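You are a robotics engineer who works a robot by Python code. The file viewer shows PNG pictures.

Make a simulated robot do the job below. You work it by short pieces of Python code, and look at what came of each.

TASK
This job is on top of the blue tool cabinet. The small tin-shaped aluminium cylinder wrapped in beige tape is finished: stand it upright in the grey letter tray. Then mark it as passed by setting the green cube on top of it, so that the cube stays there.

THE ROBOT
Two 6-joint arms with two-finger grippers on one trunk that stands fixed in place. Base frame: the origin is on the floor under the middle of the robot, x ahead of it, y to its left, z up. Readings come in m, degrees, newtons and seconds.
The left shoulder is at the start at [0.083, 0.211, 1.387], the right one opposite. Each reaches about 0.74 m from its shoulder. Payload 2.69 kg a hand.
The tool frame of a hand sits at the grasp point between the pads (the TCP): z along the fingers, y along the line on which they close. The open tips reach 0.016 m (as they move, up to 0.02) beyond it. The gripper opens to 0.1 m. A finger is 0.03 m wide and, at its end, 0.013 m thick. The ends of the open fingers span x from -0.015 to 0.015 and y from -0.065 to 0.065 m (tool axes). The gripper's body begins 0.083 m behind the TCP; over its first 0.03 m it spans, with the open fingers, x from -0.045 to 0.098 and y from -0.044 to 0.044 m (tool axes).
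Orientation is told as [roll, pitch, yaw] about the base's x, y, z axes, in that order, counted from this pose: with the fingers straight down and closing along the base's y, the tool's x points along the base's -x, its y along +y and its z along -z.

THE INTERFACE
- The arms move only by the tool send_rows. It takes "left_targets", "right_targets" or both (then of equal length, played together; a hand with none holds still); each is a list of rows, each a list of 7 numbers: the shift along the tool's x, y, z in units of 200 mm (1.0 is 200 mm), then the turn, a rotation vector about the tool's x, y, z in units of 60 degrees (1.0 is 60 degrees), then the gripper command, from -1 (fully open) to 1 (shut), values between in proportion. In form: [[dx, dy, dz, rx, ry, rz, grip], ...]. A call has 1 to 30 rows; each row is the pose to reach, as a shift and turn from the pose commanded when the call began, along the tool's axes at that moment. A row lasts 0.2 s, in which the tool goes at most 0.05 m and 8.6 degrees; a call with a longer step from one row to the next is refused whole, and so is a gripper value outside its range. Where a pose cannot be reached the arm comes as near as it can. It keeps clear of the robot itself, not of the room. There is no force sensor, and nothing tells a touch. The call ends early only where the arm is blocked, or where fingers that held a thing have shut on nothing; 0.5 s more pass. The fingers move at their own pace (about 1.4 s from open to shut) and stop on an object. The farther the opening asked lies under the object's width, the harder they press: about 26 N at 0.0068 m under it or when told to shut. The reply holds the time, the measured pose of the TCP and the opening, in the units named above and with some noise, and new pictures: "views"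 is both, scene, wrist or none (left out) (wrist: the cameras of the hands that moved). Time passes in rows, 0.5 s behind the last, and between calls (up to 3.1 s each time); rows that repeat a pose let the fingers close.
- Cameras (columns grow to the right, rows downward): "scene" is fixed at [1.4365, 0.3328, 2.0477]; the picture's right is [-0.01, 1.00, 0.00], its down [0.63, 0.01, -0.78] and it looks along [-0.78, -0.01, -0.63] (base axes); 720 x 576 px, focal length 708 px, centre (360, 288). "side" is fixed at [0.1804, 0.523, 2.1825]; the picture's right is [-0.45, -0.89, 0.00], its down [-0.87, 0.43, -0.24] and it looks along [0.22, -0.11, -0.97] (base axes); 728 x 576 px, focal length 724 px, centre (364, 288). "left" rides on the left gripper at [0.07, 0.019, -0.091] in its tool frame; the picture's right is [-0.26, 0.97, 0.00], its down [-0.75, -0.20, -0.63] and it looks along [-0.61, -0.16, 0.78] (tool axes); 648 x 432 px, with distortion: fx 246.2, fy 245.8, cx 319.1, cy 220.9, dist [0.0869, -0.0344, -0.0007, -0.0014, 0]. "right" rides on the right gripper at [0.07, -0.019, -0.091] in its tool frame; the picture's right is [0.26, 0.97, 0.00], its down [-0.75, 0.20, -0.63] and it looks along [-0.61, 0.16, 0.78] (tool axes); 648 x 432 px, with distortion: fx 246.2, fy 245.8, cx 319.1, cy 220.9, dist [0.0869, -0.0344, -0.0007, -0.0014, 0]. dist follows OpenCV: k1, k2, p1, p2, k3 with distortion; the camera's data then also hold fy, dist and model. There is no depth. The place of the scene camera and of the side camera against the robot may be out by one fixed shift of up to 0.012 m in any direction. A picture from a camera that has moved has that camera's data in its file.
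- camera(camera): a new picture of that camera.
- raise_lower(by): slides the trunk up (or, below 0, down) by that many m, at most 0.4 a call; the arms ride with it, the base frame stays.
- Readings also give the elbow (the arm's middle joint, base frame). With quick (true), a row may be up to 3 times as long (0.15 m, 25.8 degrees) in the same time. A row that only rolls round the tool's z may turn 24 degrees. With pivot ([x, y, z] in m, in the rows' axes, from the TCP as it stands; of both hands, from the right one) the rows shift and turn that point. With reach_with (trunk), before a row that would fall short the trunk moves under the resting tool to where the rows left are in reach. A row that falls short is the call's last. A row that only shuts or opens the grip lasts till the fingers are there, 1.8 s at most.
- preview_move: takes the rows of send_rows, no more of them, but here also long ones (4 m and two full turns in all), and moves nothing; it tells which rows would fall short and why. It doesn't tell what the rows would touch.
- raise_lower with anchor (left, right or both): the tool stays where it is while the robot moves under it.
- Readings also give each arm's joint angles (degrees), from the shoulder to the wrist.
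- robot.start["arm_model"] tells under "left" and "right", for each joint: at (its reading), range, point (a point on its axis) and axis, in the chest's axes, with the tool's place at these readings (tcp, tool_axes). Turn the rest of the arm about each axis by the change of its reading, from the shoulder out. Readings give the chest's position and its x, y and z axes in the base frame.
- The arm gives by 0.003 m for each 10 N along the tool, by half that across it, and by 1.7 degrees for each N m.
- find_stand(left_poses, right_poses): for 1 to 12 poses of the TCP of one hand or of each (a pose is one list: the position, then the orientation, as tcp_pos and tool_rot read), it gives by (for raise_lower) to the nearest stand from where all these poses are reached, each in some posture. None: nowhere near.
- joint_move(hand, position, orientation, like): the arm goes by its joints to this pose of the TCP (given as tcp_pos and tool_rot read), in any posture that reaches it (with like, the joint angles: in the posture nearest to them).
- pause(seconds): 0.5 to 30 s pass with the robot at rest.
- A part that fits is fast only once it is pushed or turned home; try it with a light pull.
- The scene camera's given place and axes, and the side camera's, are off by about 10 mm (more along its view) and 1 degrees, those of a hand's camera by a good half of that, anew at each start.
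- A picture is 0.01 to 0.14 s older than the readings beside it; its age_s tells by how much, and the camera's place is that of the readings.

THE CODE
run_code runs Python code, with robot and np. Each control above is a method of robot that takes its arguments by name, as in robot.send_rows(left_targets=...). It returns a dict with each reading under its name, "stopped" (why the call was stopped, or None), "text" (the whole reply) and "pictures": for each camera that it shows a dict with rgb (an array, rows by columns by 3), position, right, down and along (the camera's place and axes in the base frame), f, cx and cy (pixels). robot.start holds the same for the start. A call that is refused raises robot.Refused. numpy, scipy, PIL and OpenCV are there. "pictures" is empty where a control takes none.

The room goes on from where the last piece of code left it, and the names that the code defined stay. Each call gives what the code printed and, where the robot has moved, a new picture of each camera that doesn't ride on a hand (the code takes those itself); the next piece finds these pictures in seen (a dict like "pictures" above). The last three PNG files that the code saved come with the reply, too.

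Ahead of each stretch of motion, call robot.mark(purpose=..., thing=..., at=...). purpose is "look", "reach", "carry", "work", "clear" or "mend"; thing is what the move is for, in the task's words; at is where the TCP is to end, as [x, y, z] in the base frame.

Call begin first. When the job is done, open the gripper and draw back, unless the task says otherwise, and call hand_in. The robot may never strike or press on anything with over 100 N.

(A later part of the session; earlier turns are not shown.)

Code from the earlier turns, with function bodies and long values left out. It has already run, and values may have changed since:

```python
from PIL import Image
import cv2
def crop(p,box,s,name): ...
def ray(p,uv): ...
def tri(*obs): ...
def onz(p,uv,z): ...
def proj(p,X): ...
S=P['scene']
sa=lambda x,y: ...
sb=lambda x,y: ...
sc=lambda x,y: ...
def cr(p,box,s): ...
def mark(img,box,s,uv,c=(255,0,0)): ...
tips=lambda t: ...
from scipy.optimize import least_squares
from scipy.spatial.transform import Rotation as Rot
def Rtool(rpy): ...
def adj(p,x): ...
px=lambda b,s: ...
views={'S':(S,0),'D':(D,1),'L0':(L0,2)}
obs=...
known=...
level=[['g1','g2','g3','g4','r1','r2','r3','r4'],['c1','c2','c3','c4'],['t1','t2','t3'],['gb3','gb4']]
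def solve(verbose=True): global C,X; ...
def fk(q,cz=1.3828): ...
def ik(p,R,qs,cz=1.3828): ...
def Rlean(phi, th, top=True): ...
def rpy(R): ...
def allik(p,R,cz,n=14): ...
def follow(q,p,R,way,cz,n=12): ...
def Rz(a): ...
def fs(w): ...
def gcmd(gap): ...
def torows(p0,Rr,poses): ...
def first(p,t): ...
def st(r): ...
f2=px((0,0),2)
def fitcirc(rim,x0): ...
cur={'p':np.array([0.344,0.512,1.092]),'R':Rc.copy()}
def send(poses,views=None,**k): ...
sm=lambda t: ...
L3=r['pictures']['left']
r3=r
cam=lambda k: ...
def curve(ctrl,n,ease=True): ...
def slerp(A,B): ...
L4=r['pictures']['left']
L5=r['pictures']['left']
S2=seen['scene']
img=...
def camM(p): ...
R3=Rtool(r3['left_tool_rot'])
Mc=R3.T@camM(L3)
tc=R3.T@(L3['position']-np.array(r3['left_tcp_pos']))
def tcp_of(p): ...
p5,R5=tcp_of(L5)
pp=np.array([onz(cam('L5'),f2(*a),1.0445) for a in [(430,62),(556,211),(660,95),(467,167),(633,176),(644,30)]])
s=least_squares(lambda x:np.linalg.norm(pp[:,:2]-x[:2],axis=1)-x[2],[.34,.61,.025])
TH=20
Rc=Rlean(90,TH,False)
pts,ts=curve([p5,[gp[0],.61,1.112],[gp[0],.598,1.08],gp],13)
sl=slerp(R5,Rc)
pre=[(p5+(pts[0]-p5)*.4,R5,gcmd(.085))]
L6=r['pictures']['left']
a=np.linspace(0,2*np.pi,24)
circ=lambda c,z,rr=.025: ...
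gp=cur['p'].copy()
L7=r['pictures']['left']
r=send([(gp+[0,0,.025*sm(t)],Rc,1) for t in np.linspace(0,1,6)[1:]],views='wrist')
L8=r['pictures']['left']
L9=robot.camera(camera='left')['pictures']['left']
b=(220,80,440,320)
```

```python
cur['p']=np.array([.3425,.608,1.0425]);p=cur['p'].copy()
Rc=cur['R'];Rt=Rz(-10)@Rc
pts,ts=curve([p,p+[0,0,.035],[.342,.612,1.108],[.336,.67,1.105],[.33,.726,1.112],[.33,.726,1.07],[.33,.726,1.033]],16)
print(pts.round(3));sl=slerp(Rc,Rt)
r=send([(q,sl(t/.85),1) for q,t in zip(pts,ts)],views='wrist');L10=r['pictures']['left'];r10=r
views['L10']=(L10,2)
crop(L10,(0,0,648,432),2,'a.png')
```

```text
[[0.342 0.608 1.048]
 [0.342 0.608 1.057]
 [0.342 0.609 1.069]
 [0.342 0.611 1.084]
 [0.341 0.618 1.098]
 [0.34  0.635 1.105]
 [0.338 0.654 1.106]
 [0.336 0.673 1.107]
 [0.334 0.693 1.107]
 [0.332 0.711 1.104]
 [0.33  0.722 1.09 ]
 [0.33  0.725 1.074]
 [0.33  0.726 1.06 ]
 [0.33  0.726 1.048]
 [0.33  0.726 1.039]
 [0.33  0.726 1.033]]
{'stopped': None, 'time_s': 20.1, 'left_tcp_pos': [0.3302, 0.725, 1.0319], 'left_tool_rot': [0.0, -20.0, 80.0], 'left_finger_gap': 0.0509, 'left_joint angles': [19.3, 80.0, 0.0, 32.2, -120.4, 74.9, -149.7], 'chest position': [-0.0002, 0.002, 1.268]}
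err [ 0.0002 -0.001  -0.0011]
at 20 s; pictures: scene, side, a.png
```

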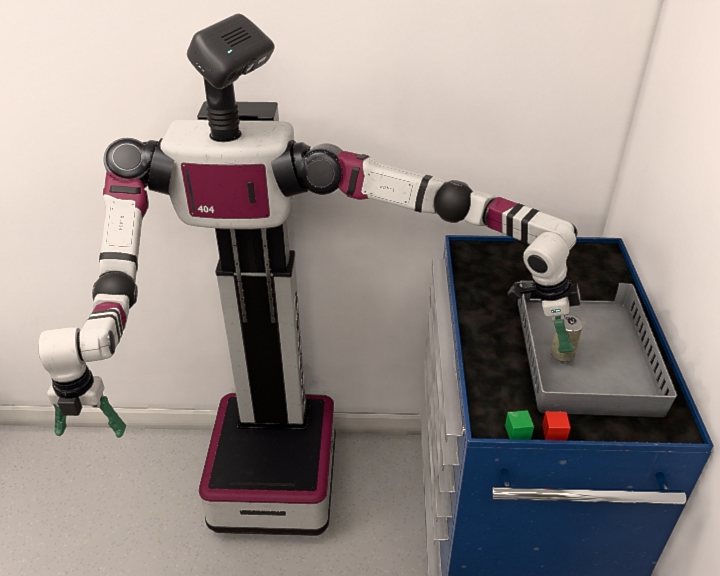

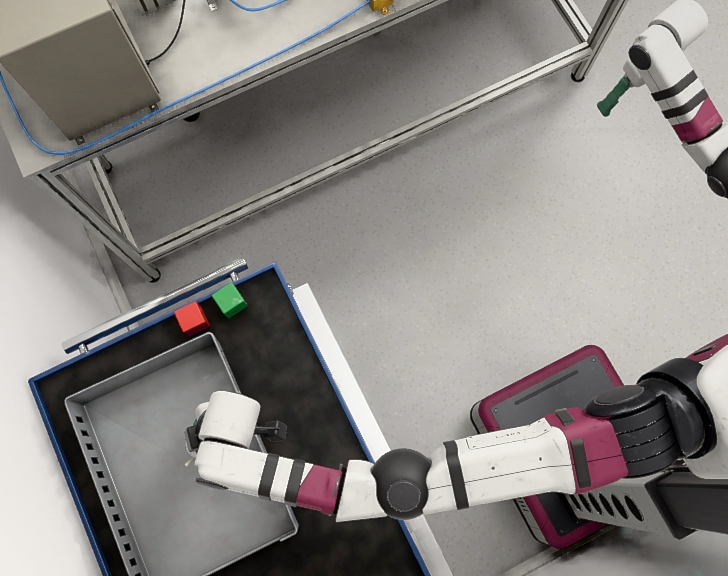

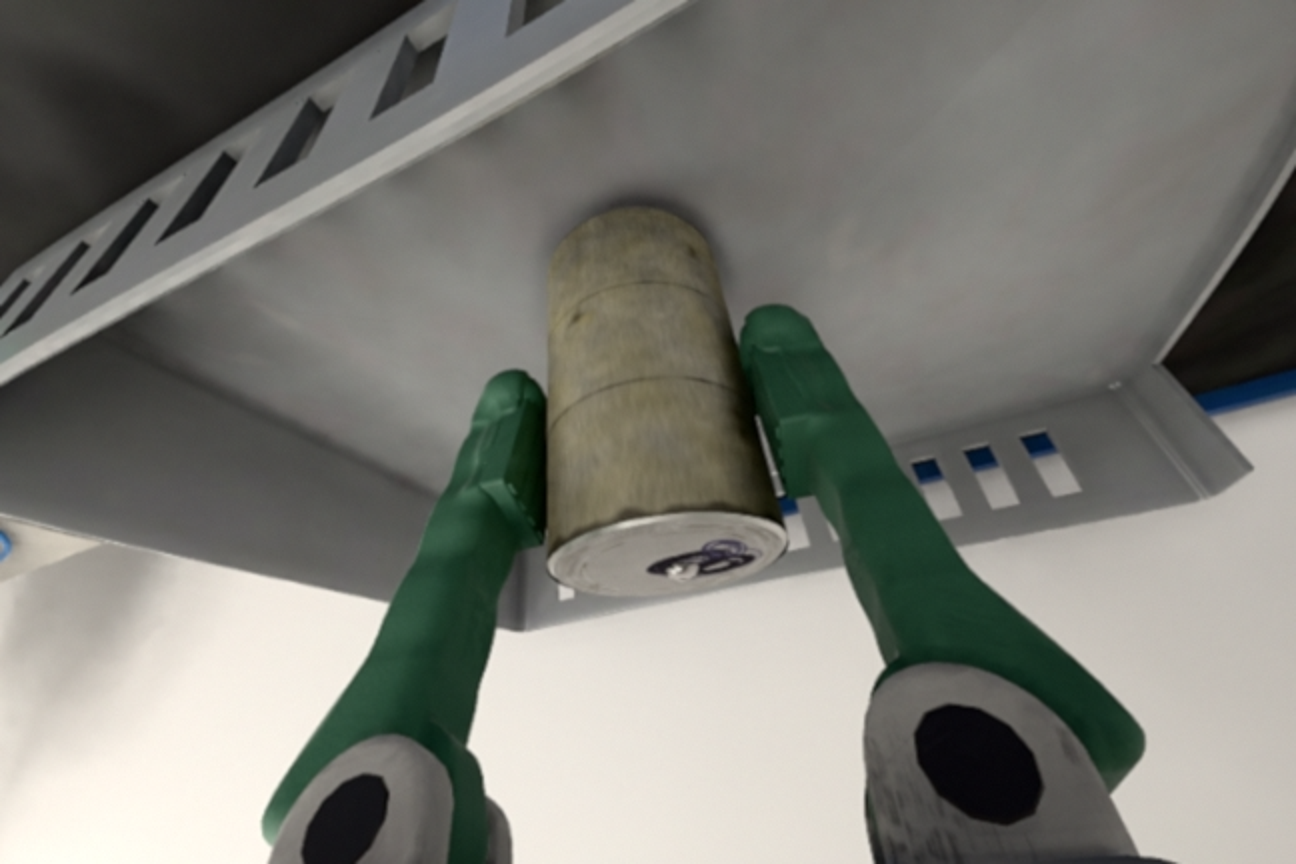

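```python
obs['tf4'].update({'L10':f2(1115,385),'L5':f2(988,343)})
obs['t2'].update({'L10':f2(520,630),'L6':f2(550,674),'L3':f2(578,657)})
for n,uv in {'g1':(137,560),'g2':(237,577),'g3':(305,559),'g4':(211,535),'gb4':(233,447),'gb3':(324,480),'r1':(291,589),'r2':(348,602),'r4':(357,575)}.items(): obs[n]['L3']=f2(*uv)
for n,uv in {'g2':(58,549),'g3':(138,522),'gb4':(40,364),'gb3':(185,424),'r1':(151,572),'r2':(241,593),'r4':(224,553),'t1':(274,606)}.items(): obs[n]['L6']=f2(*uv)
for n,uv in {'g2':(98,302),'g3':(150,262),'gb4':(53,114),'gb3':(181,197),'r1':(177,347),'r2':(263,391),'r4':(240,320),'t1':(272,339)}.items(): obs[n]['L5']=f2(*uv)
solve()
# far floor edge, against the far wall plane
for k,uvs in (('L10',[(110,333),(430,490)]),('L5',[(385,302),(528,428)])):
    for uv in uvs:
        o,d=ray(cam(k),f2(*uv))
        n=np.array([1,-.018,0]);t=((X['tf2']-o)@n)/(d@n);print(k,(o+t*d).round(4))
```

```text
cost 120.83158049596301
[[ 0.0028  0.01    0.0152]
 [-0.0093  0.0076  0.0011]
 [ 0.0024 -0.0019  0.0021]] [[-0.1  -0.89 -0.49]
 [ 0.26  0.2   0.18]
 [ 0.17 -0.41  0.41]]
cyl [0.3419 0.5442 1.0425] [0.001  0.0008 0.002 ]
tab [0.3164 0.5777 1.0268] [0.0009 0.0008 0.0019]
g1 [0.5579 0.5921 0.9946] [0.0009 0.0008 0.0018]
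g2 [0.5528 0.6295 0.9943] [0.0009 0.0008 0.0018]
g3 [0.5143 0.625  0.9939] [0.0009 0.0008 0.0018]
g4 [0.5191 0.5869 0.994 ] [0.0009 0.0008 0.0018]
r1 [0.5546 0.6595 0.9937] [0.0009 0.0008 0.0018]
r2 [0.5548 0.6981 0.9936] [0.001  0.0009 0.0018]
r3 [0.5159 0.698  0.9941] [0.001  0.0009 0.0019]
r4 [0.5173 0.6584 0.9937] [0.0009 0.0008 0.0018]
c1 [0.5651 0.5119 0.9635] [0.0009 0.0008 0.0019]
c2 [0.5641 0.9638 0.9632] [0.0013 0.0014 0.0021]
c3 [-0.1117  0.5125  0.9631] [0.0041 0.0021 0.0021]
c4 [-0.1084  0.9654  0.9628] [0.0021 0.0026 0.0021]
t1 [0.4867 0.6565 1.0184] [0.0009 0.0008 0.0018]
t2 [0.4921 0.9054 1.0179] [0.0011 0.0012 0.0019]
t3 [0.1465 0.6634 1.0194] [0.001  0.001  0.0019]
gb4 [0.5201 0.5862 0.9556] [0.0009 0.0007 0.0018]
gb3 [0.5139 0.6247 0.9555] [0.0009 0.0008 0.0018]
tf2 [0.4869 0.8991 0.9621] [0.0012 0.0016 0.0021]
tf4 [0.158  0.9061 0.9621] [0.0013 0.0021 0.0021]
L10 [0.483  0.6788 0.9611]
L10 [0.4854 0.8116 0.9607]
L5 [0.4833 0.6984 0.9613]
L5 [0.4859 0.8385 0.9647]
at 20 s; pictures: none, as the robot has not moved
```

```python
p=cur['p'].copy()
r=send([(p+[0,0,-.012*sm(t)],Rt,1) for t in np.linspace(0,1,5)[1:]],views='wrist');L11=r['pictures']['left'];r11=r
b=(220,80,440,320)
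Image.fromarray(np.hstack([cr(L,b,4) for L in (L10,L11)])).save('a.png')
g=lambda L:cv2.cvtColor(L['rgb'],cv2.COLOR_RGB2GRAY).astype(np.float32)
print(cv2.phaseCorrelate(g(L10)[240:296,290:385],g(L11)[240:296,290:385]))
```

```text
{'stopped': None, 'time_s': 21.2, 'left_tcp_pos': [0.3302, 0.7259, 1.0201], 'left_tool_rot': [-0.1, -20.0, 80.0], 'left_finger_gap': 0.0509, 'left_joint angles': [19.8, 78.7, 0.0, 30.6, -121.2, 73.4, -150.5], 'chest position': [-0.0004, 0.0014, 1.2681]}
err [ 0.0002 -0.0001 -0.0009]
((0.09984861425056835, 0.20211351022000912), 0.8902955290344027)
at 21 s; pictures: scene, side, a.png
```

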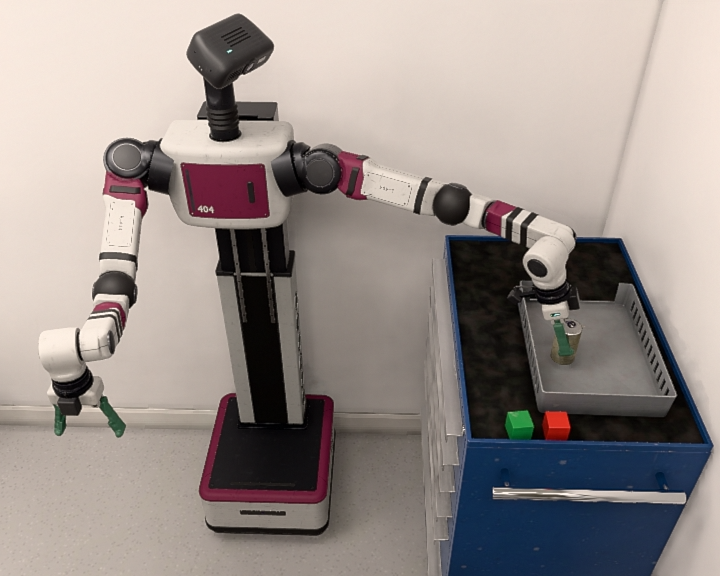

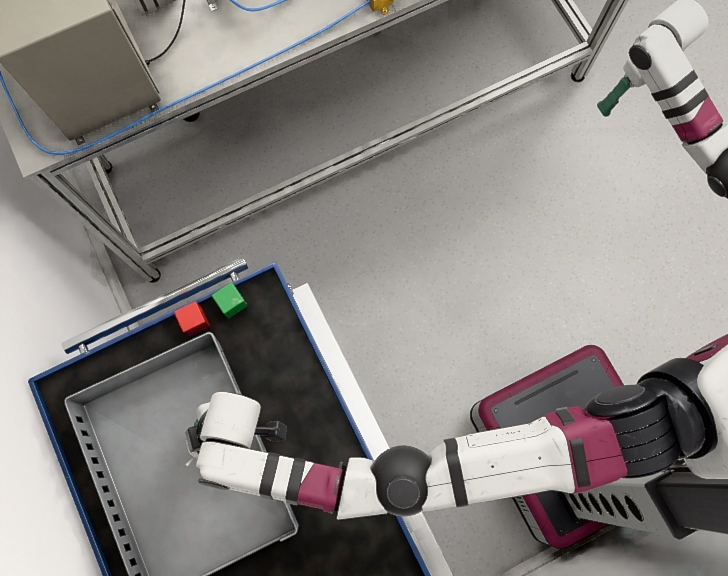

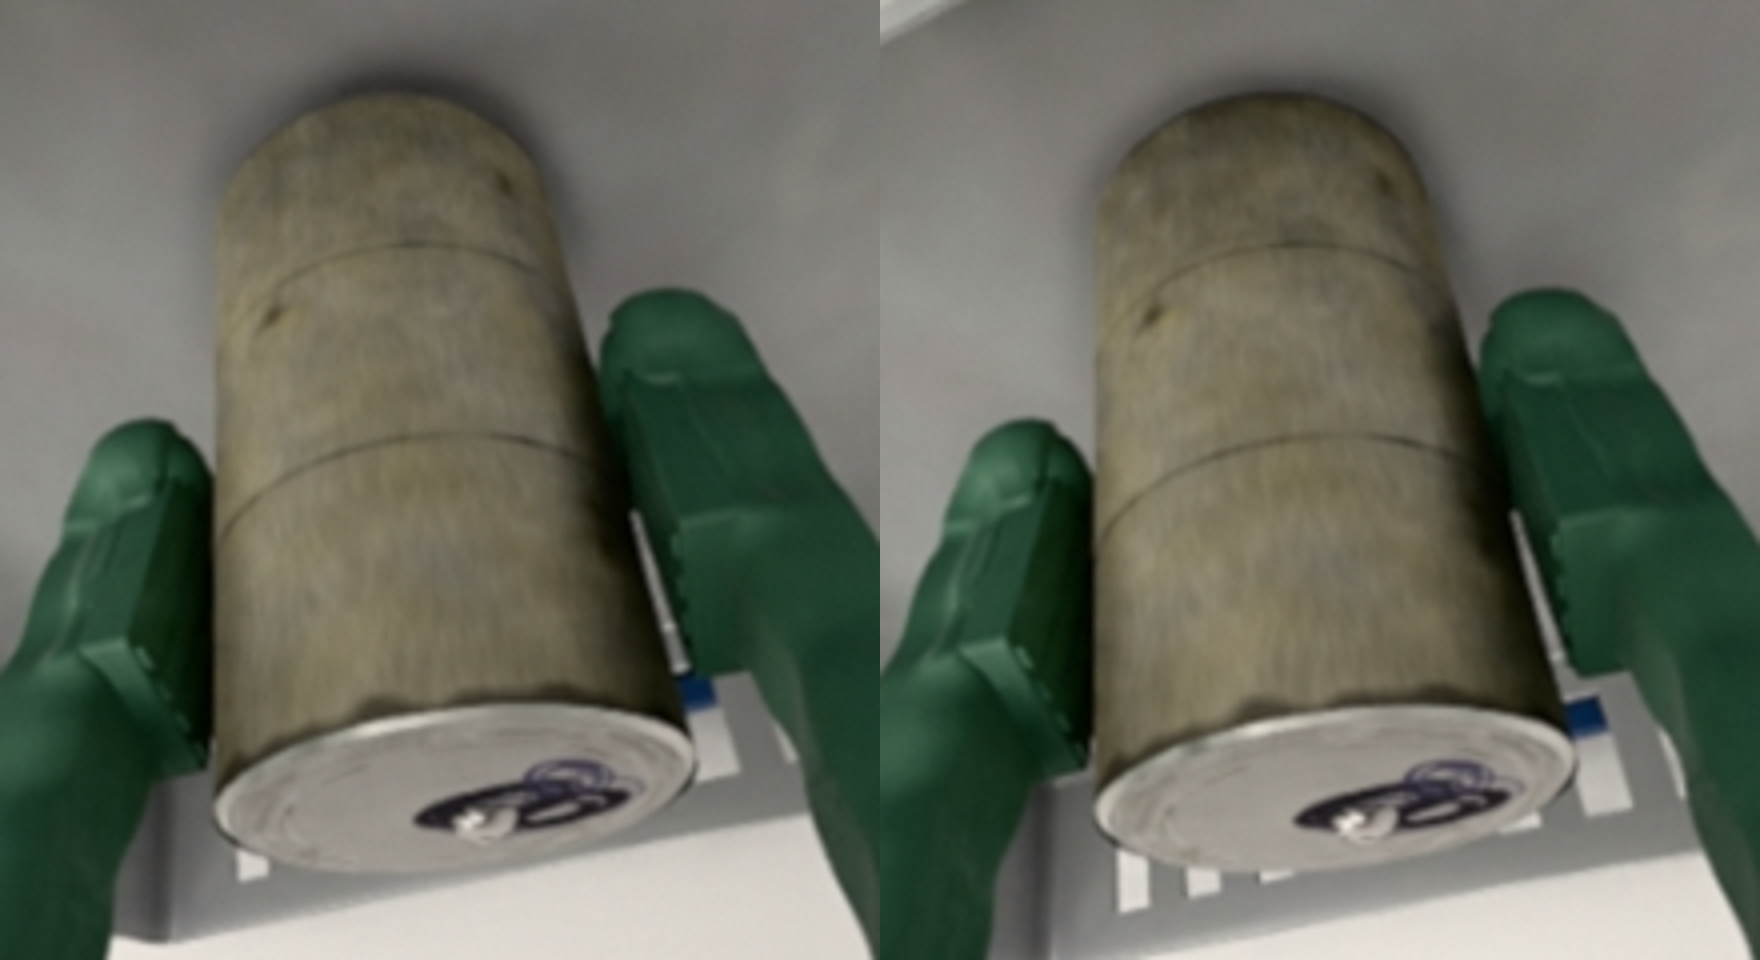

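```python
p=cur['p']+[0,0,-.0015]
Rg=Rlean(7.6,43);cube=np.array([.537,.608,.977]);gg=cube-Rg[:,2]*.015
pg=gg+[-.022,-.003,.06]
up=p+[-.002,-.014,.062]
pts,ts=curve([p,p+[0,-.008,.05],[.33,.70,1.115],[.42,.62,1.115],[.495,.603,1.09],pg],24)
sl=slerp(Rt,Rg)
fr=np.clip((np.arange(1,25)-5)/18,0,1);fr=.5*sm(fr)+.5*fr
poses=[(q,sl(f),gcmd(.08 if i<11 else .056)) for i,(q,f) in enumerate(zip(pts,fr))]
for q,R,g_ in poses[3:14]:
    tipsz=min((q+R@[sx*.015,sy*.055,.018])[2] for sx in(-1,1) for sy in(-1,1));print(q.round(3),round(tipsz,3),rpy(R).round())
print(robot.preview_move(left_targets=torows(cur['p'],cur['R'],poses))['text'])
r=send([(p,Rt,1)])
robot.mark(purpose='clear',thing='aluminium cylinder wrapped in beige tape',at=p.tolist())
r=send([(p,Rt,gcmd(.08))],views='wrist');L12=r['pictures']['left'];views['L12']=(L12,2)
print(cv2.phaseCorrelate(g(L11)[240:296,290:385],g(L12)[240:296,290:385]))
crop(L12,(0,0,648,432),2,'a.png')
```

```text
[0.33  0.72  1.049] 1.027 [  0. -20.  80.]
[0.331 0.717 1.061] 1.039 [  0. -20.  80.]
[0.332 0.713 1.074] 1.05 [ -2. -19.  84.]
[0.334 0.707 1.087] 1.061 [ -4. -17.  88.]
[0.34  0.698 1.098] 1.071 [ -7. -14.  93.]
[0.349 0.687 1.106] 1.077 [ -9. -11.  99.]
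[0.361 0.675 1.111] 1.08 [-11.  -7. 105.]
[0.374 0.663 1.113] 1.082 [-13.  -3. 111.]
[0.387 0.652 1.113] 1.081 [-15.   1. 118.]
[0.402 0.642 1.112] 1.078 [-16.   6. 124.]
[0.417 0.633 1.11 ] 1.075 [-17.  11. 131.]
every row is in reach
{'stopped': None, 'time_s': 21.6, 'left_tcp_pos': [0.3301, 0.7258, 1.0201], 'left_tool_rot': [-0.1, -20.1, 80.0], 'left_finger_gap': 0.0509, 'left_joint angles': [19.6, 78.8, 0.0, 30.7, -121.1, 73.4, -150.4], 'chest position': [-0.0003, 0.0012, 1.2681]}
err [ 0.0001 -0.0002  0.0006]
{'stopped': None, 'time_s': 23.3, 'left_tcp_pos': [0.3313, 0.7272, 1.019], 'left_tool_rot': [0.0, -20.0, 80.0], 'left_finger_gap': 0.0797, 'left_joint angles': [20.5, 78.3, 0.0, 29.4, -121.7, 73.0, -151.2], 'chest position': [0.0, 0.0005, 1.2679]}
err [ 0.0013  0.0012 -0.0005]
((0.34920391036537524, -0.3198888331623664), 0.10561891065703498)
at 23 s; pictures: scene, side, a.png
```

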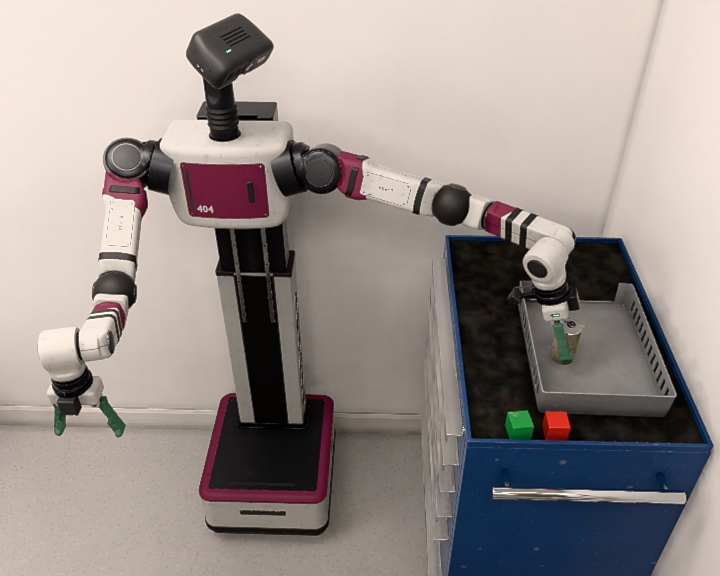

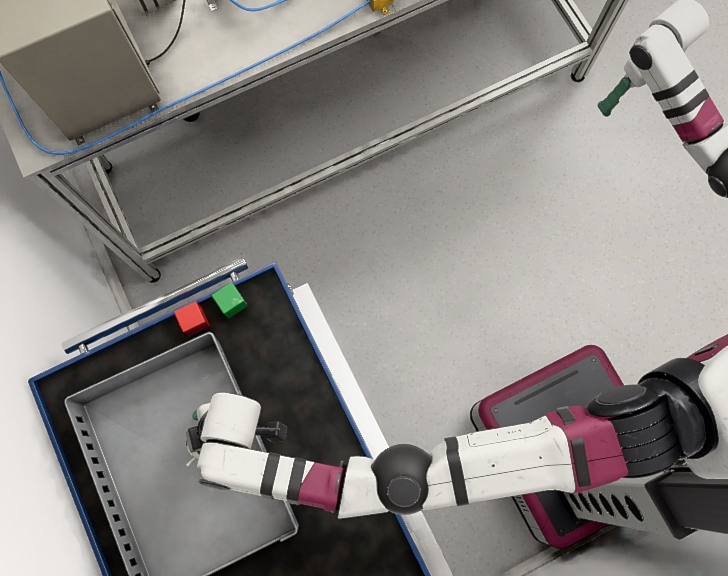

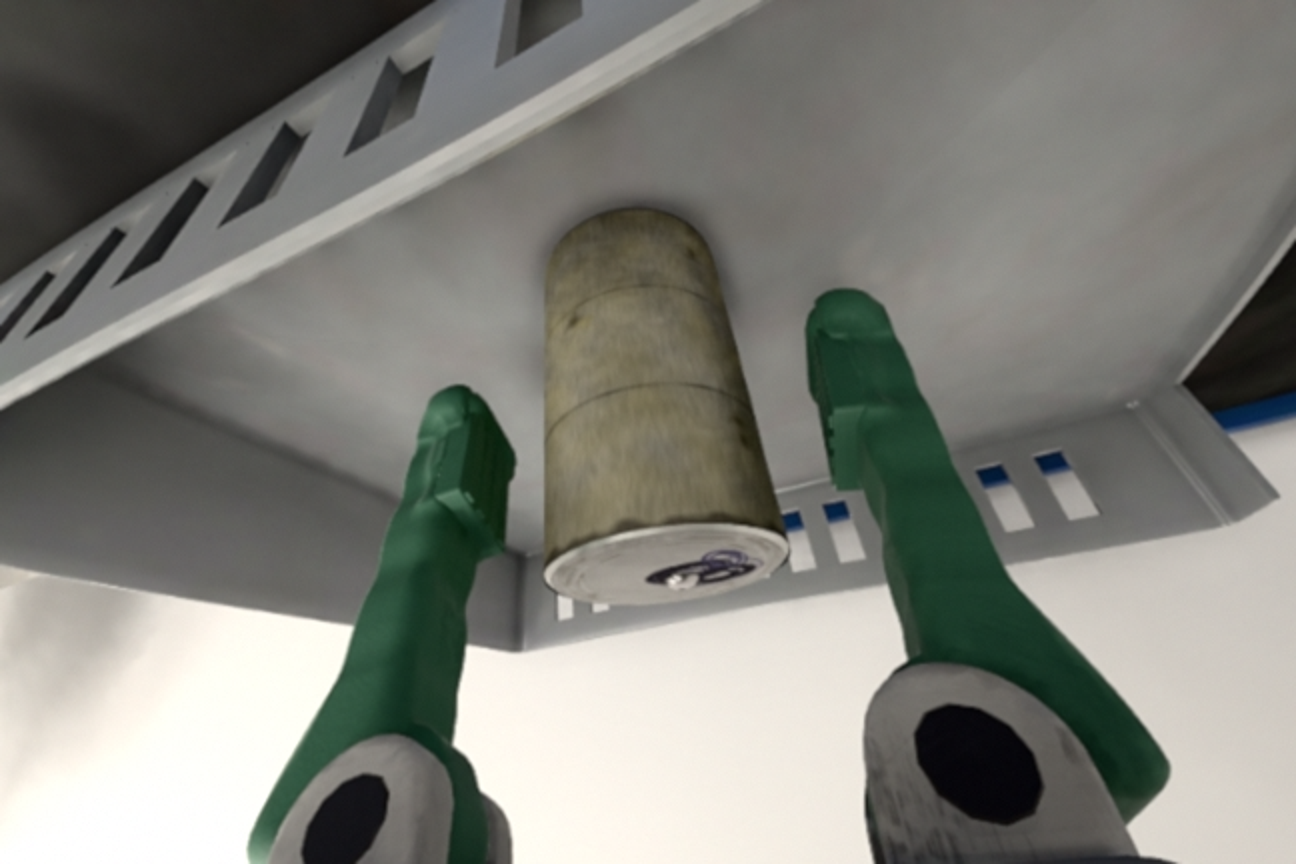

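```python
cur['p']=cur['p']+[.0008,.0008,-.0003]
robot.mark(purpose='reach',thing='green cube',at=gg.round(4).tolist())
r=send(poses)
r=robot.camera(camera='left');L13=r['pictures']['left'];views['L13']=(L13,2)
print(tcp_of(L13)[0],rpy(tcp_of(L13)[1]))
b=(150,130,500,400)
Image.fromarray(mark(cr(L13,b,4),b,4,proj(cam('L13'),np.array([X[n] for n in ('g1','g2','g3','g4','r1','r2','r3','r4','t1')])))).save('b.png')
crop(L13,(0,0,648,432),2,'a.png')
```

```text
{'stopped': None, 'time_s': 28.5, 'left_tcp_pos': [0.5046, 0.6029, 1.0476], 'left_tool_rot': [0.2, 42.7, -172.3], 'left_finger_gap': 0.0557, 'left_joint angles': [17.9, 70.1, 0.0, 48.3, -93.4, 53.0, -33.1], 'chest position': [0.0002, 0.0005, 1.2679]}
err [-0.0003 -0.0007 -0.0004]
[0.50474359 0.60141086 1.0489724 ] [   0.31691182   42.7785609  -172.04172207]
at 29 s; pictures: scene, side, b.png, a.png
```

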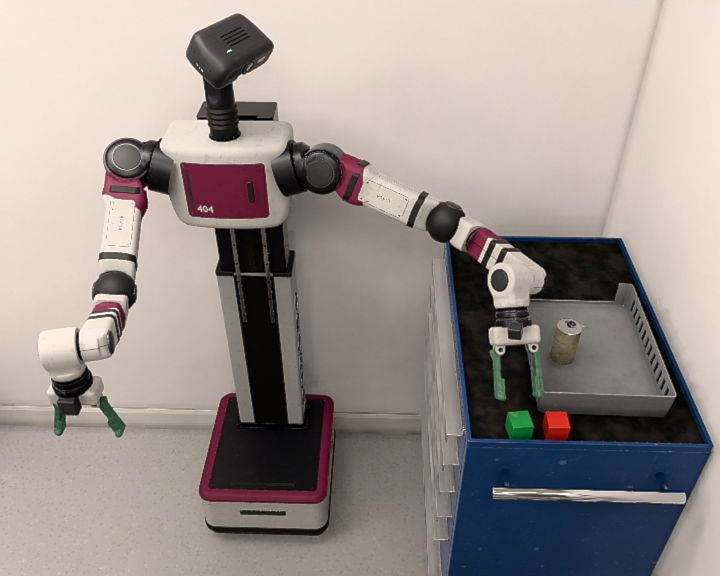

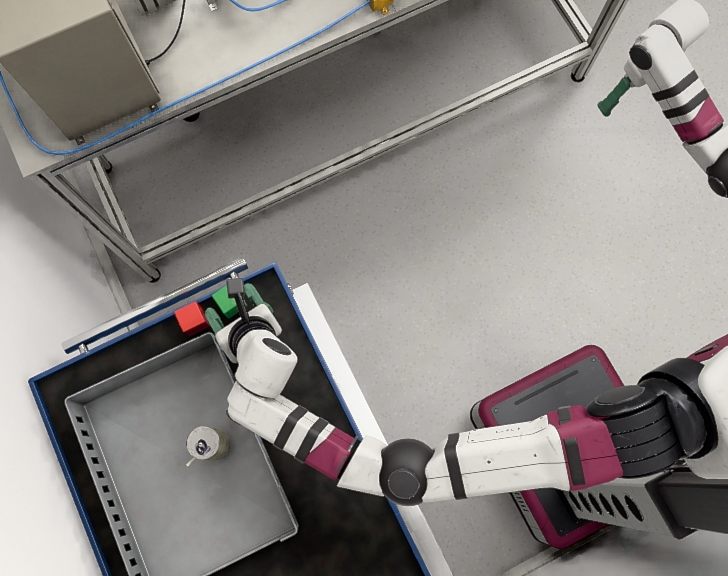

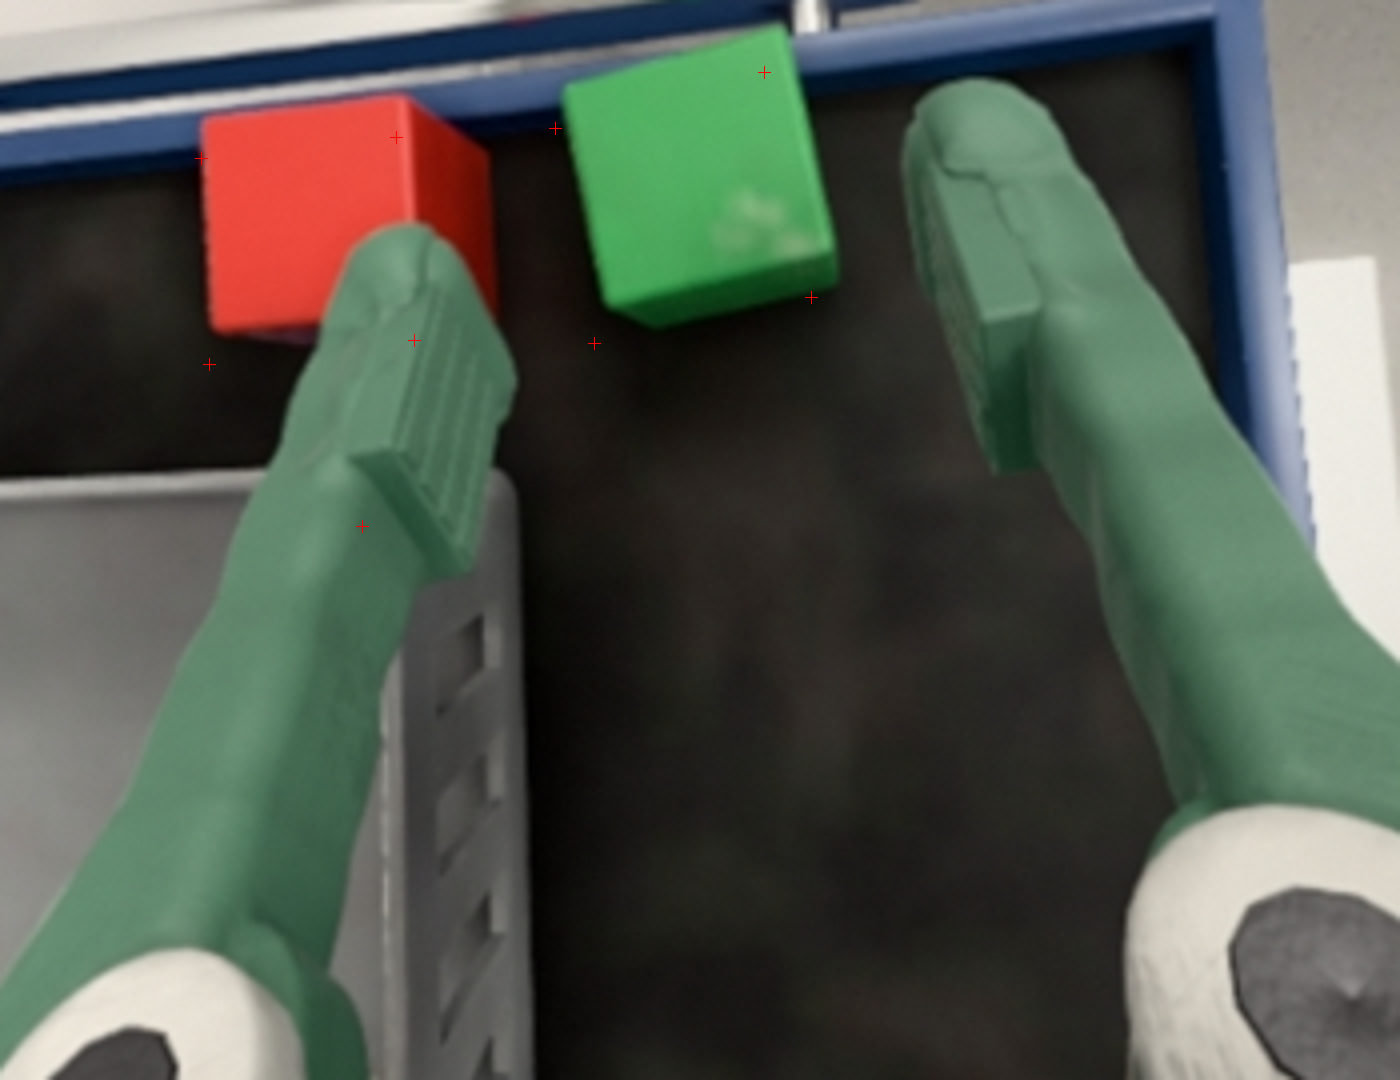

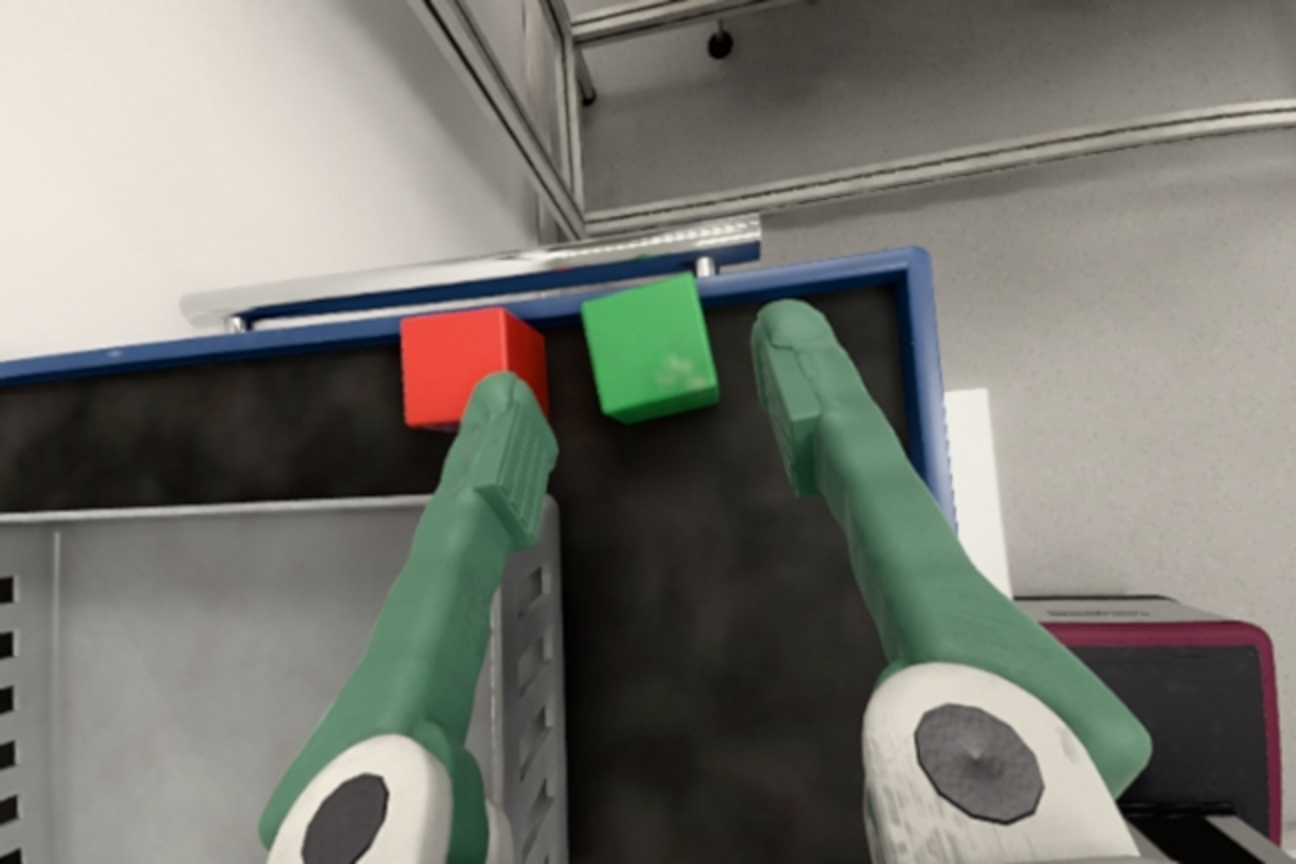

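```python
S3=seen['scene'];D3=seen['side']
l13=px((150,130),4)
for n,uv in {'g1':(783,25),'g2':(562,89),'g3':(608,308),'g4':(834,250),'r1':(405,96),'r2':(202,120),'r3':(213,333),'gb4':(838,286),'gb3':(656,329)}.items(): obs[n]['L13']=l13(*uv)
obs['c1']['L13']=f2(922,252)
sym=[(f2(346,820),f2(978,763)),(l13(390,452),l13(990,322)),(l13(472,568),l13(997,470))]
def toolcam(c):
    p=dict(L13);p['position']=np.array([.07,.019,-.091])*0+tc;p['right'],p['down'],p['along']=Mc.T;return adj(p,c)
print(tc)
def solve2():
    global C,X,CV
    names=list(obs);hv=[k for k in views if k[0]=='L' and any(k in o for o in obs.values())]
    nh=len(hv)
    def f(x):
        c=x[:18].reshape(3,6);cv=dict(zip(hv,x[18:18+6*nh].reshape(-1,6)));sy=x[18+6*nh:27+6*nh].reshape(3,3);XX=dict(zip(names,x[27+6*nh:].reshape(-1,3)))
        cams={k:adj(p,c[i]+cv.get(k,0)) for k,(p,i) in views.items()}
        res=[c[0,:3]/.011,c[0,3:]/.012,c[1,:3]/.011,c[1,3:]/.012,c[2,:3]/.004,c[2,3:]/.007]
        for v in cv.values(): res+= [v[:3]/.0012,v[3:]/.003]
        for k in cams:
            ns=[n for n in names if k in obs[n]]
            if ns: res.append(((proj(cams[k],np.array([XX[n] for n in ns]))-np.array([obs[n][k] for n in ns]))/.7).ravel())
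        for k,uv,Y in known: res.append((proj(cams[k],Y)[0]-uv)/1.2)
        t=toolcam(c[2])
        for (a,b),Y in zip(sym,sy): res.append(((proj(t,np.array([Y*[1,-1,1],Y]))-np.array([a,b]))/1.).ravel())
        for g in level:
            z=np.array([XX[n][2] for n in g]);res.append((z-z.mean())/.0007)
        return np.concatenate(res)
    s=least_squares(f,np.concatenate([C.ravel(),np.zeros(6*nh),[.02,.033,-.075,.01,.03,-.015,-.01,.03,-.015],np.ravel([X[n] for n in names])]))
    C=s.x[:18].reshape(3,6);CV=dict(zip(hv,s.x[18:18+6*nh].reshape(-1,6)));X=dict(zip(names,s.x[27+6*nh:].reshape(-1,3)))
    print('cost',s.cost);print(C[:,:3].round(4),np.degrees(C[:,3:]).round(2));print(s.x[18+6*nh:27+6*nh].reshape(3,3).round(4))
    for k,v in CV.items(): print(k,v[:3].round(4),np.degrees(v[3:]).round(2))
    for n in names: print(n,X[n].round(4))
solve2()
G=np.array([X[n] for n in ('g1','g2','g3','g4')]);print('green',G.mean(0))
G2=np.array([onz(cam('L13'),obs[n]['L13'],G[:,2].mean()) for n in ('g1','g2','g3','g4')]);print(G2,G2.mean(0))
e=G2[0]-G2[3]+G2[1]-G2[2];e2=G2[1]-G2[0]+G2[2]-G2[3];print(np.degrees(np.arctan2(e[1],e[0])),np.degrees(np.arctan2(-e2[0],e2[1])))
```

```text
[ 0.06967976  0.01813057 -0.09064344]
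cost 57.020132978478145
[[ 0.0004  0.0088  0.0136]
 [-0.0048  0.0043  0.0002]
 [-0.0015  0.001   0.0009]] [[-0.14 -0.8  -0.6 ]
 [ 0.25 -0.07  0.25]
 [-0.04 -0.17  0.34]]
[[ 0.0129  0.0316 -0.0734]
 [ 0.0108  0.029  -0.0202]
 [-0.008   0.0283 -0.0202]]
L0 [ 0.0002  0.0002 -0.0001] [-0.03  0.06  0.04]
L1 [ 0.0001  0.     -0.0008] [ 0.03 -0.05  0.04]
L2 [-0.0009 -0.0011 -0.0003] [-0.02 -0.01  0.12]
L3 [ 0.0003  0.0004 -0.0002] [0.04 0.11 0.01]
L5 [ 0.0002  0.     -0.0003] [ 0.06  0.04 -0.08]
L6 [-0.0003  0.0005 -0.0004] [-0.07 -0.04 -0.05]
L10 [0.0004 0.0003 0.0007] [-0.01  0.03  0.01]
L13 [-0.0002 -0.0003  0.0015] [ 0.05 -0.04  0.13]
cyl [0.3448 0.5436 1.0454]
tab [0.3196 0.5774 1.03  ]
g1 [0.5608 0.5921 0.9983]
g2 [0.5555 0.6296 0.9985]
g3 [0.5168 0.6247 0.9984]
g4 [0.5224 0.5868 0.9976]
r1 [0.5573 0.6593 0.998 ]
r2 [0.5573 0.698  0.9981]
r3 [0.5184 0.6978 0.9983]
r4 [0.5199 0.6581 0.9982]
c1 [0.5682 0.5116 0.9672]
c2 [0.5667 0.9638 0.9674]
c3 [-0.107   0.5126  0.9672]
c4 [-0.1071  0.9655  0.967 ]
t1 [0.4896 0.6559 1.0229]
t2 [0.4946 0.905  1.0225]
t3 [0.1496 0.6629 1.0229]
gb4 [0.5225 0.5861 0.9602]
gb3 [0.5164 0.6244 0.9602]
tf2 [0.4901 0.8993 0.9659]
tf4 [0.1605 0.9058 0.9658]
green [0.53885956 0.6083037  0.99821097]
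[[0.5612 0.5916 0.9982]
 [0.5552 0.6304 0.9982]
 [0.5164 0.6246 0.9982]
 [0.5227 0.5857 0.9982]] [0.538875 0.608075 0.9982  ]
8.606865202779174 8.995345003679324
at 29 s; pictures: none, as the robot has not moved
```

```python
p13,R13=tcp_of(L13)
cur['p']=(p13+np.array([0.5046, 0.6029, 1.0476]))/2;cur['R']=Rtool([.2,42.8,-172.2])
p=cur['p'].copy();Rg=Rlean(8.4,43);cube=np.array([.5389,.6080,.980]);gg=cube-Rg[:,2]*.014
sl=slerp(cur['R'],Rg)
robot.mark(purpose='reach',thing='green cube',at=gg.round(4).tolist())
r=send([(p+(gg-p)*sm(t),sl(2*t),gcmd(.056)) for t in np.linspace(0,1,8)[1:]],views='wrist');L14=r['pictures']['left'];views['L14']=(L14,2)
crop(L14,(0,0,648,432),2,'a.png')
b1=(540,305,600,375);b2=(175,410,245,480)
Image.fromarray(np.hstack([cr(S3,b1,12),cr(D3,b2,12)])).save('b.png')
crop(robot.camera(camera='scene')['pictures']['scene'],(470,340,600,460),7,'c.png')
```

```text
{'stopped': None, 'time_s': 30.3, 'left_tcp_pos': [0.5289, 0.6068, 0.9896], 'left_tool_rot': [-0.3, 43.3, -172.1], 'left_finger_gap': 0.0557, 'left_joint angles': [26.5, 60.4, 0.0, 31.4, -95.8, 48.0, -47.0], 'chest position': [0.0001, 0.0005, 1.2679]}
err [-0.0006  0.0002 -0.0006]
at 30 s; pictures: scene, side, a.png, b.png, c.png
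```

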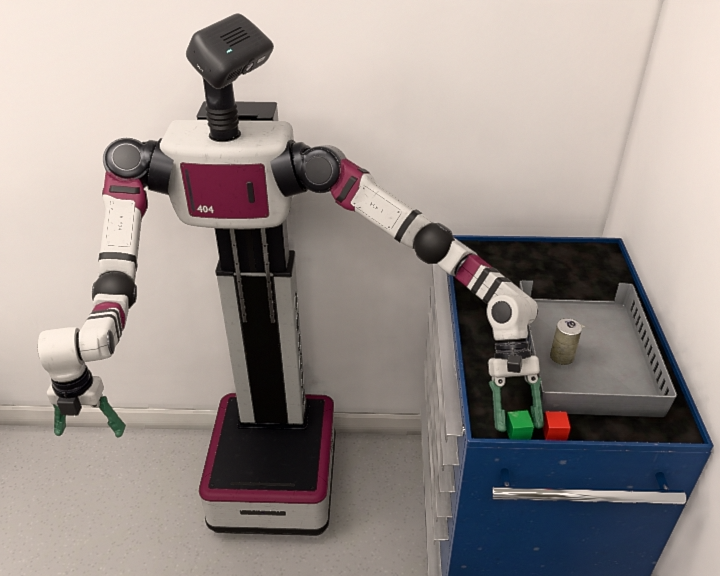

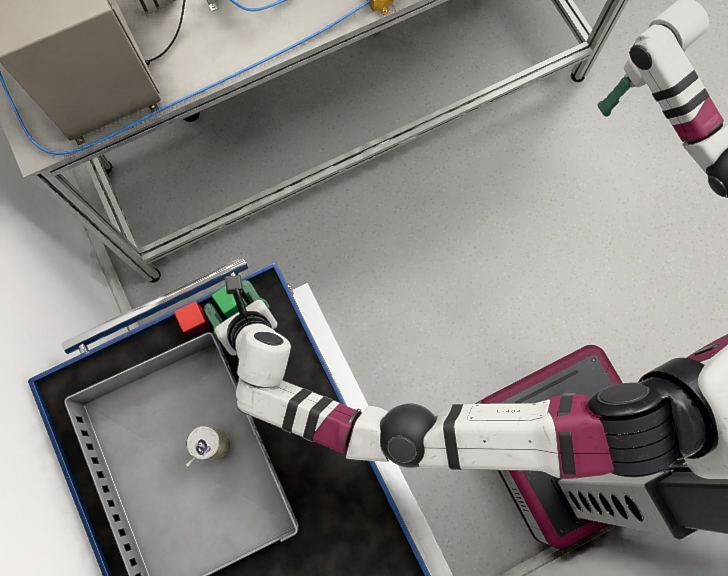

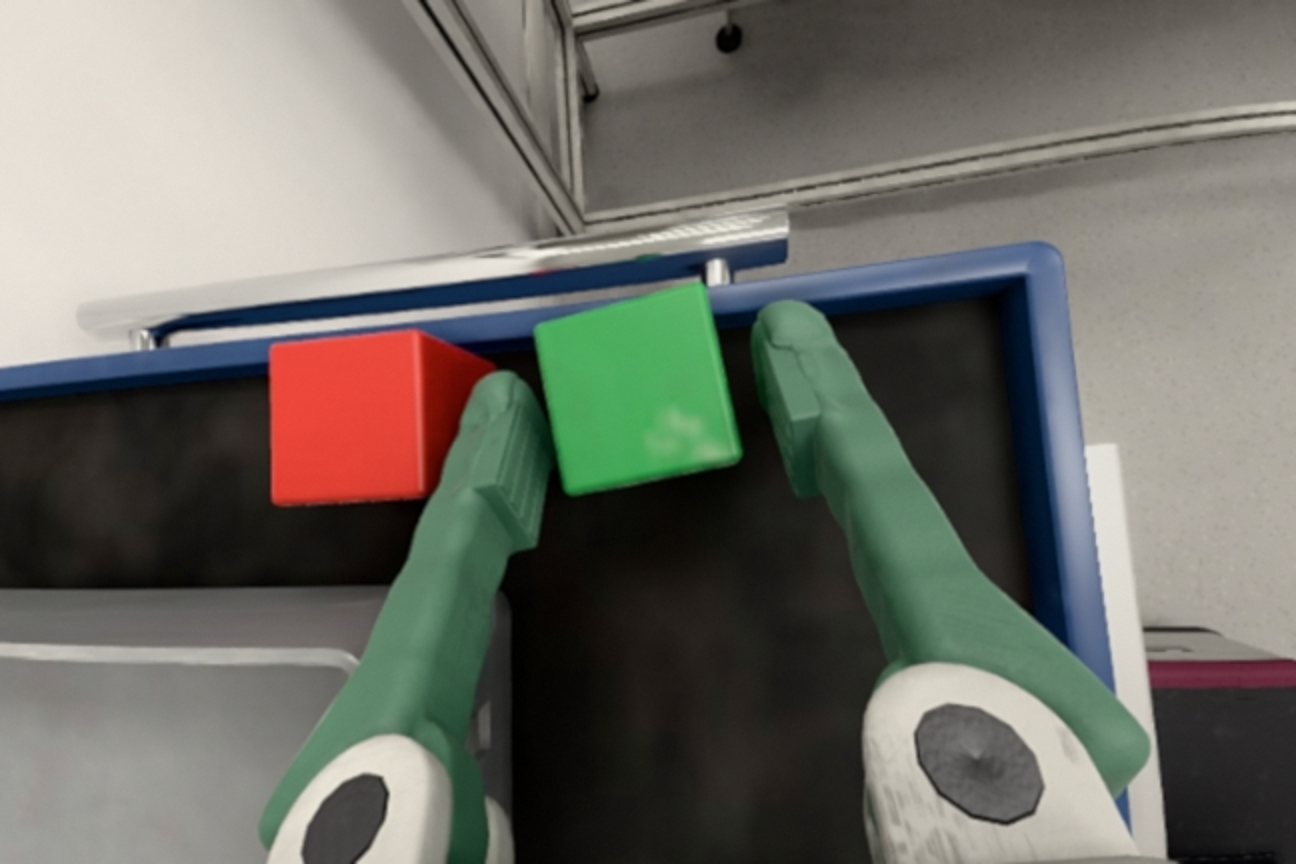

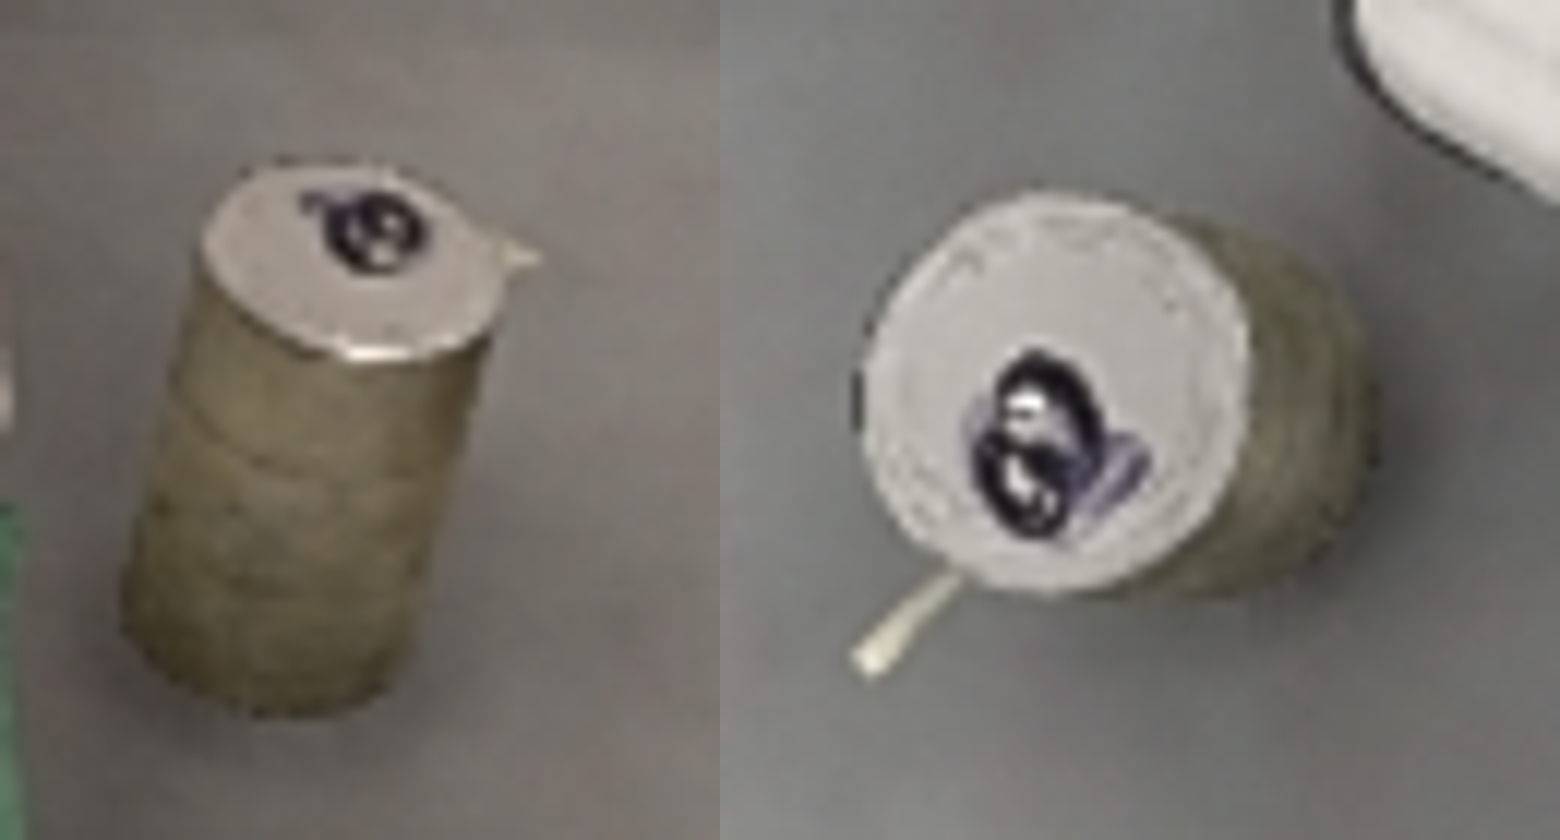

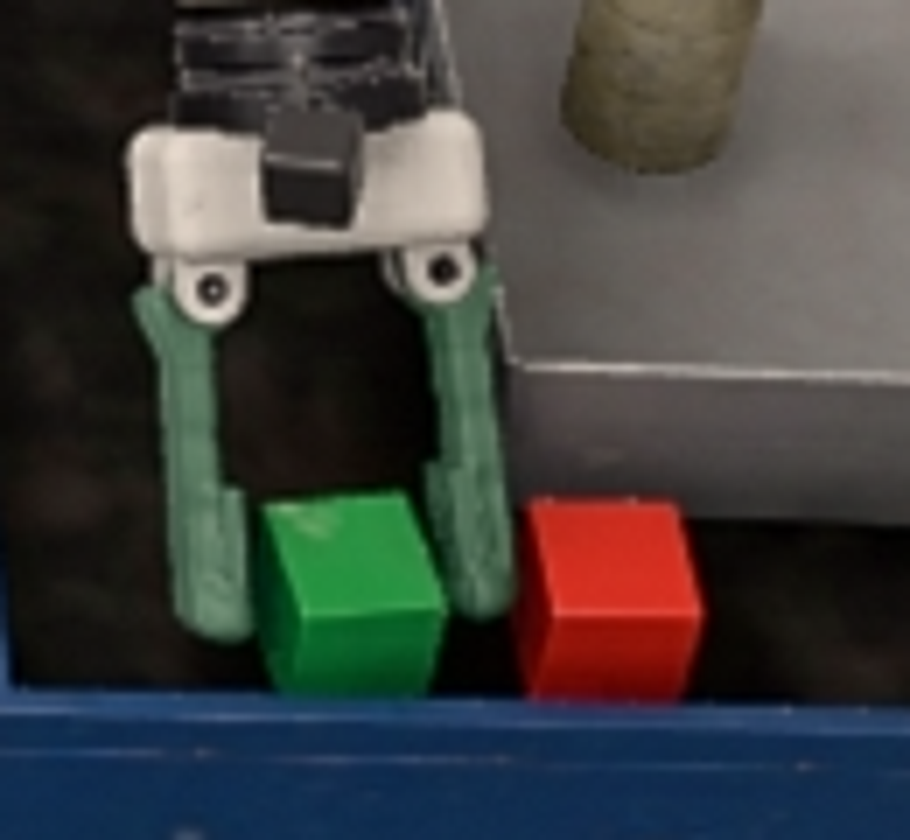

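```python
r=send([(gg,Rg,1)],views='wrist');L15=r['pictures']['left'];views['L15']=(L15,2);r15=r
q1=px(b1,12);q2=px(b2,12)
print('top',tri((cam('S'),q1(356,262)),(cam('D'),q2(1056-720,391))))
print('nub',tri((cam('S'),q1(378,245)),(cam('D'),q2(1028-720,412))))
pp=np.array([onz(cam('L12'),f2(*a),1.05) for a in [(544,578),(790,548),(620,533),(700,523),(760,530),(640,604),(720,595),(580,597)]])
s=least_squares(lambda x:np.linalg.norm(pp[:,:2]-x[:2],axis=1)-x[2],[.33,.73,.025]);print(s.x,s.fun)
crop(L15,(230,120,420,290),7,'a.png')
```

```text
{'stopped': None, 'time_s': 31.7, 'left_tcp_pos': [0.5288, 0.6067, 0.9898], 'left_tool_rot': [-0.2, 43.2, -172.1], 'left_finger_gap': 0.0399, 'left_joint angles': [26.4, 60.4, 0.0, 31.6, -96.0, 48.1, -46.7], 'chest position': [0.0003, 0.0008, 1.2679]}
err [-0.0007  0.0001 -0.0004]
top (array([0.3324, 0.7317, 1.0489]), [0.0, 0.0])
nub (array([0.3312, 0.7353, 1.0519]), [0.0001, 0.0001])
[0.3328139  0.73876954 0.02744909] [ 0.00048062 -0.00110158  0.00084238  0.00055881 -0.00066048  0.00014694
  0.00143902 -0.00170571]
at 32 s; pictures: scene, side, a.png
```

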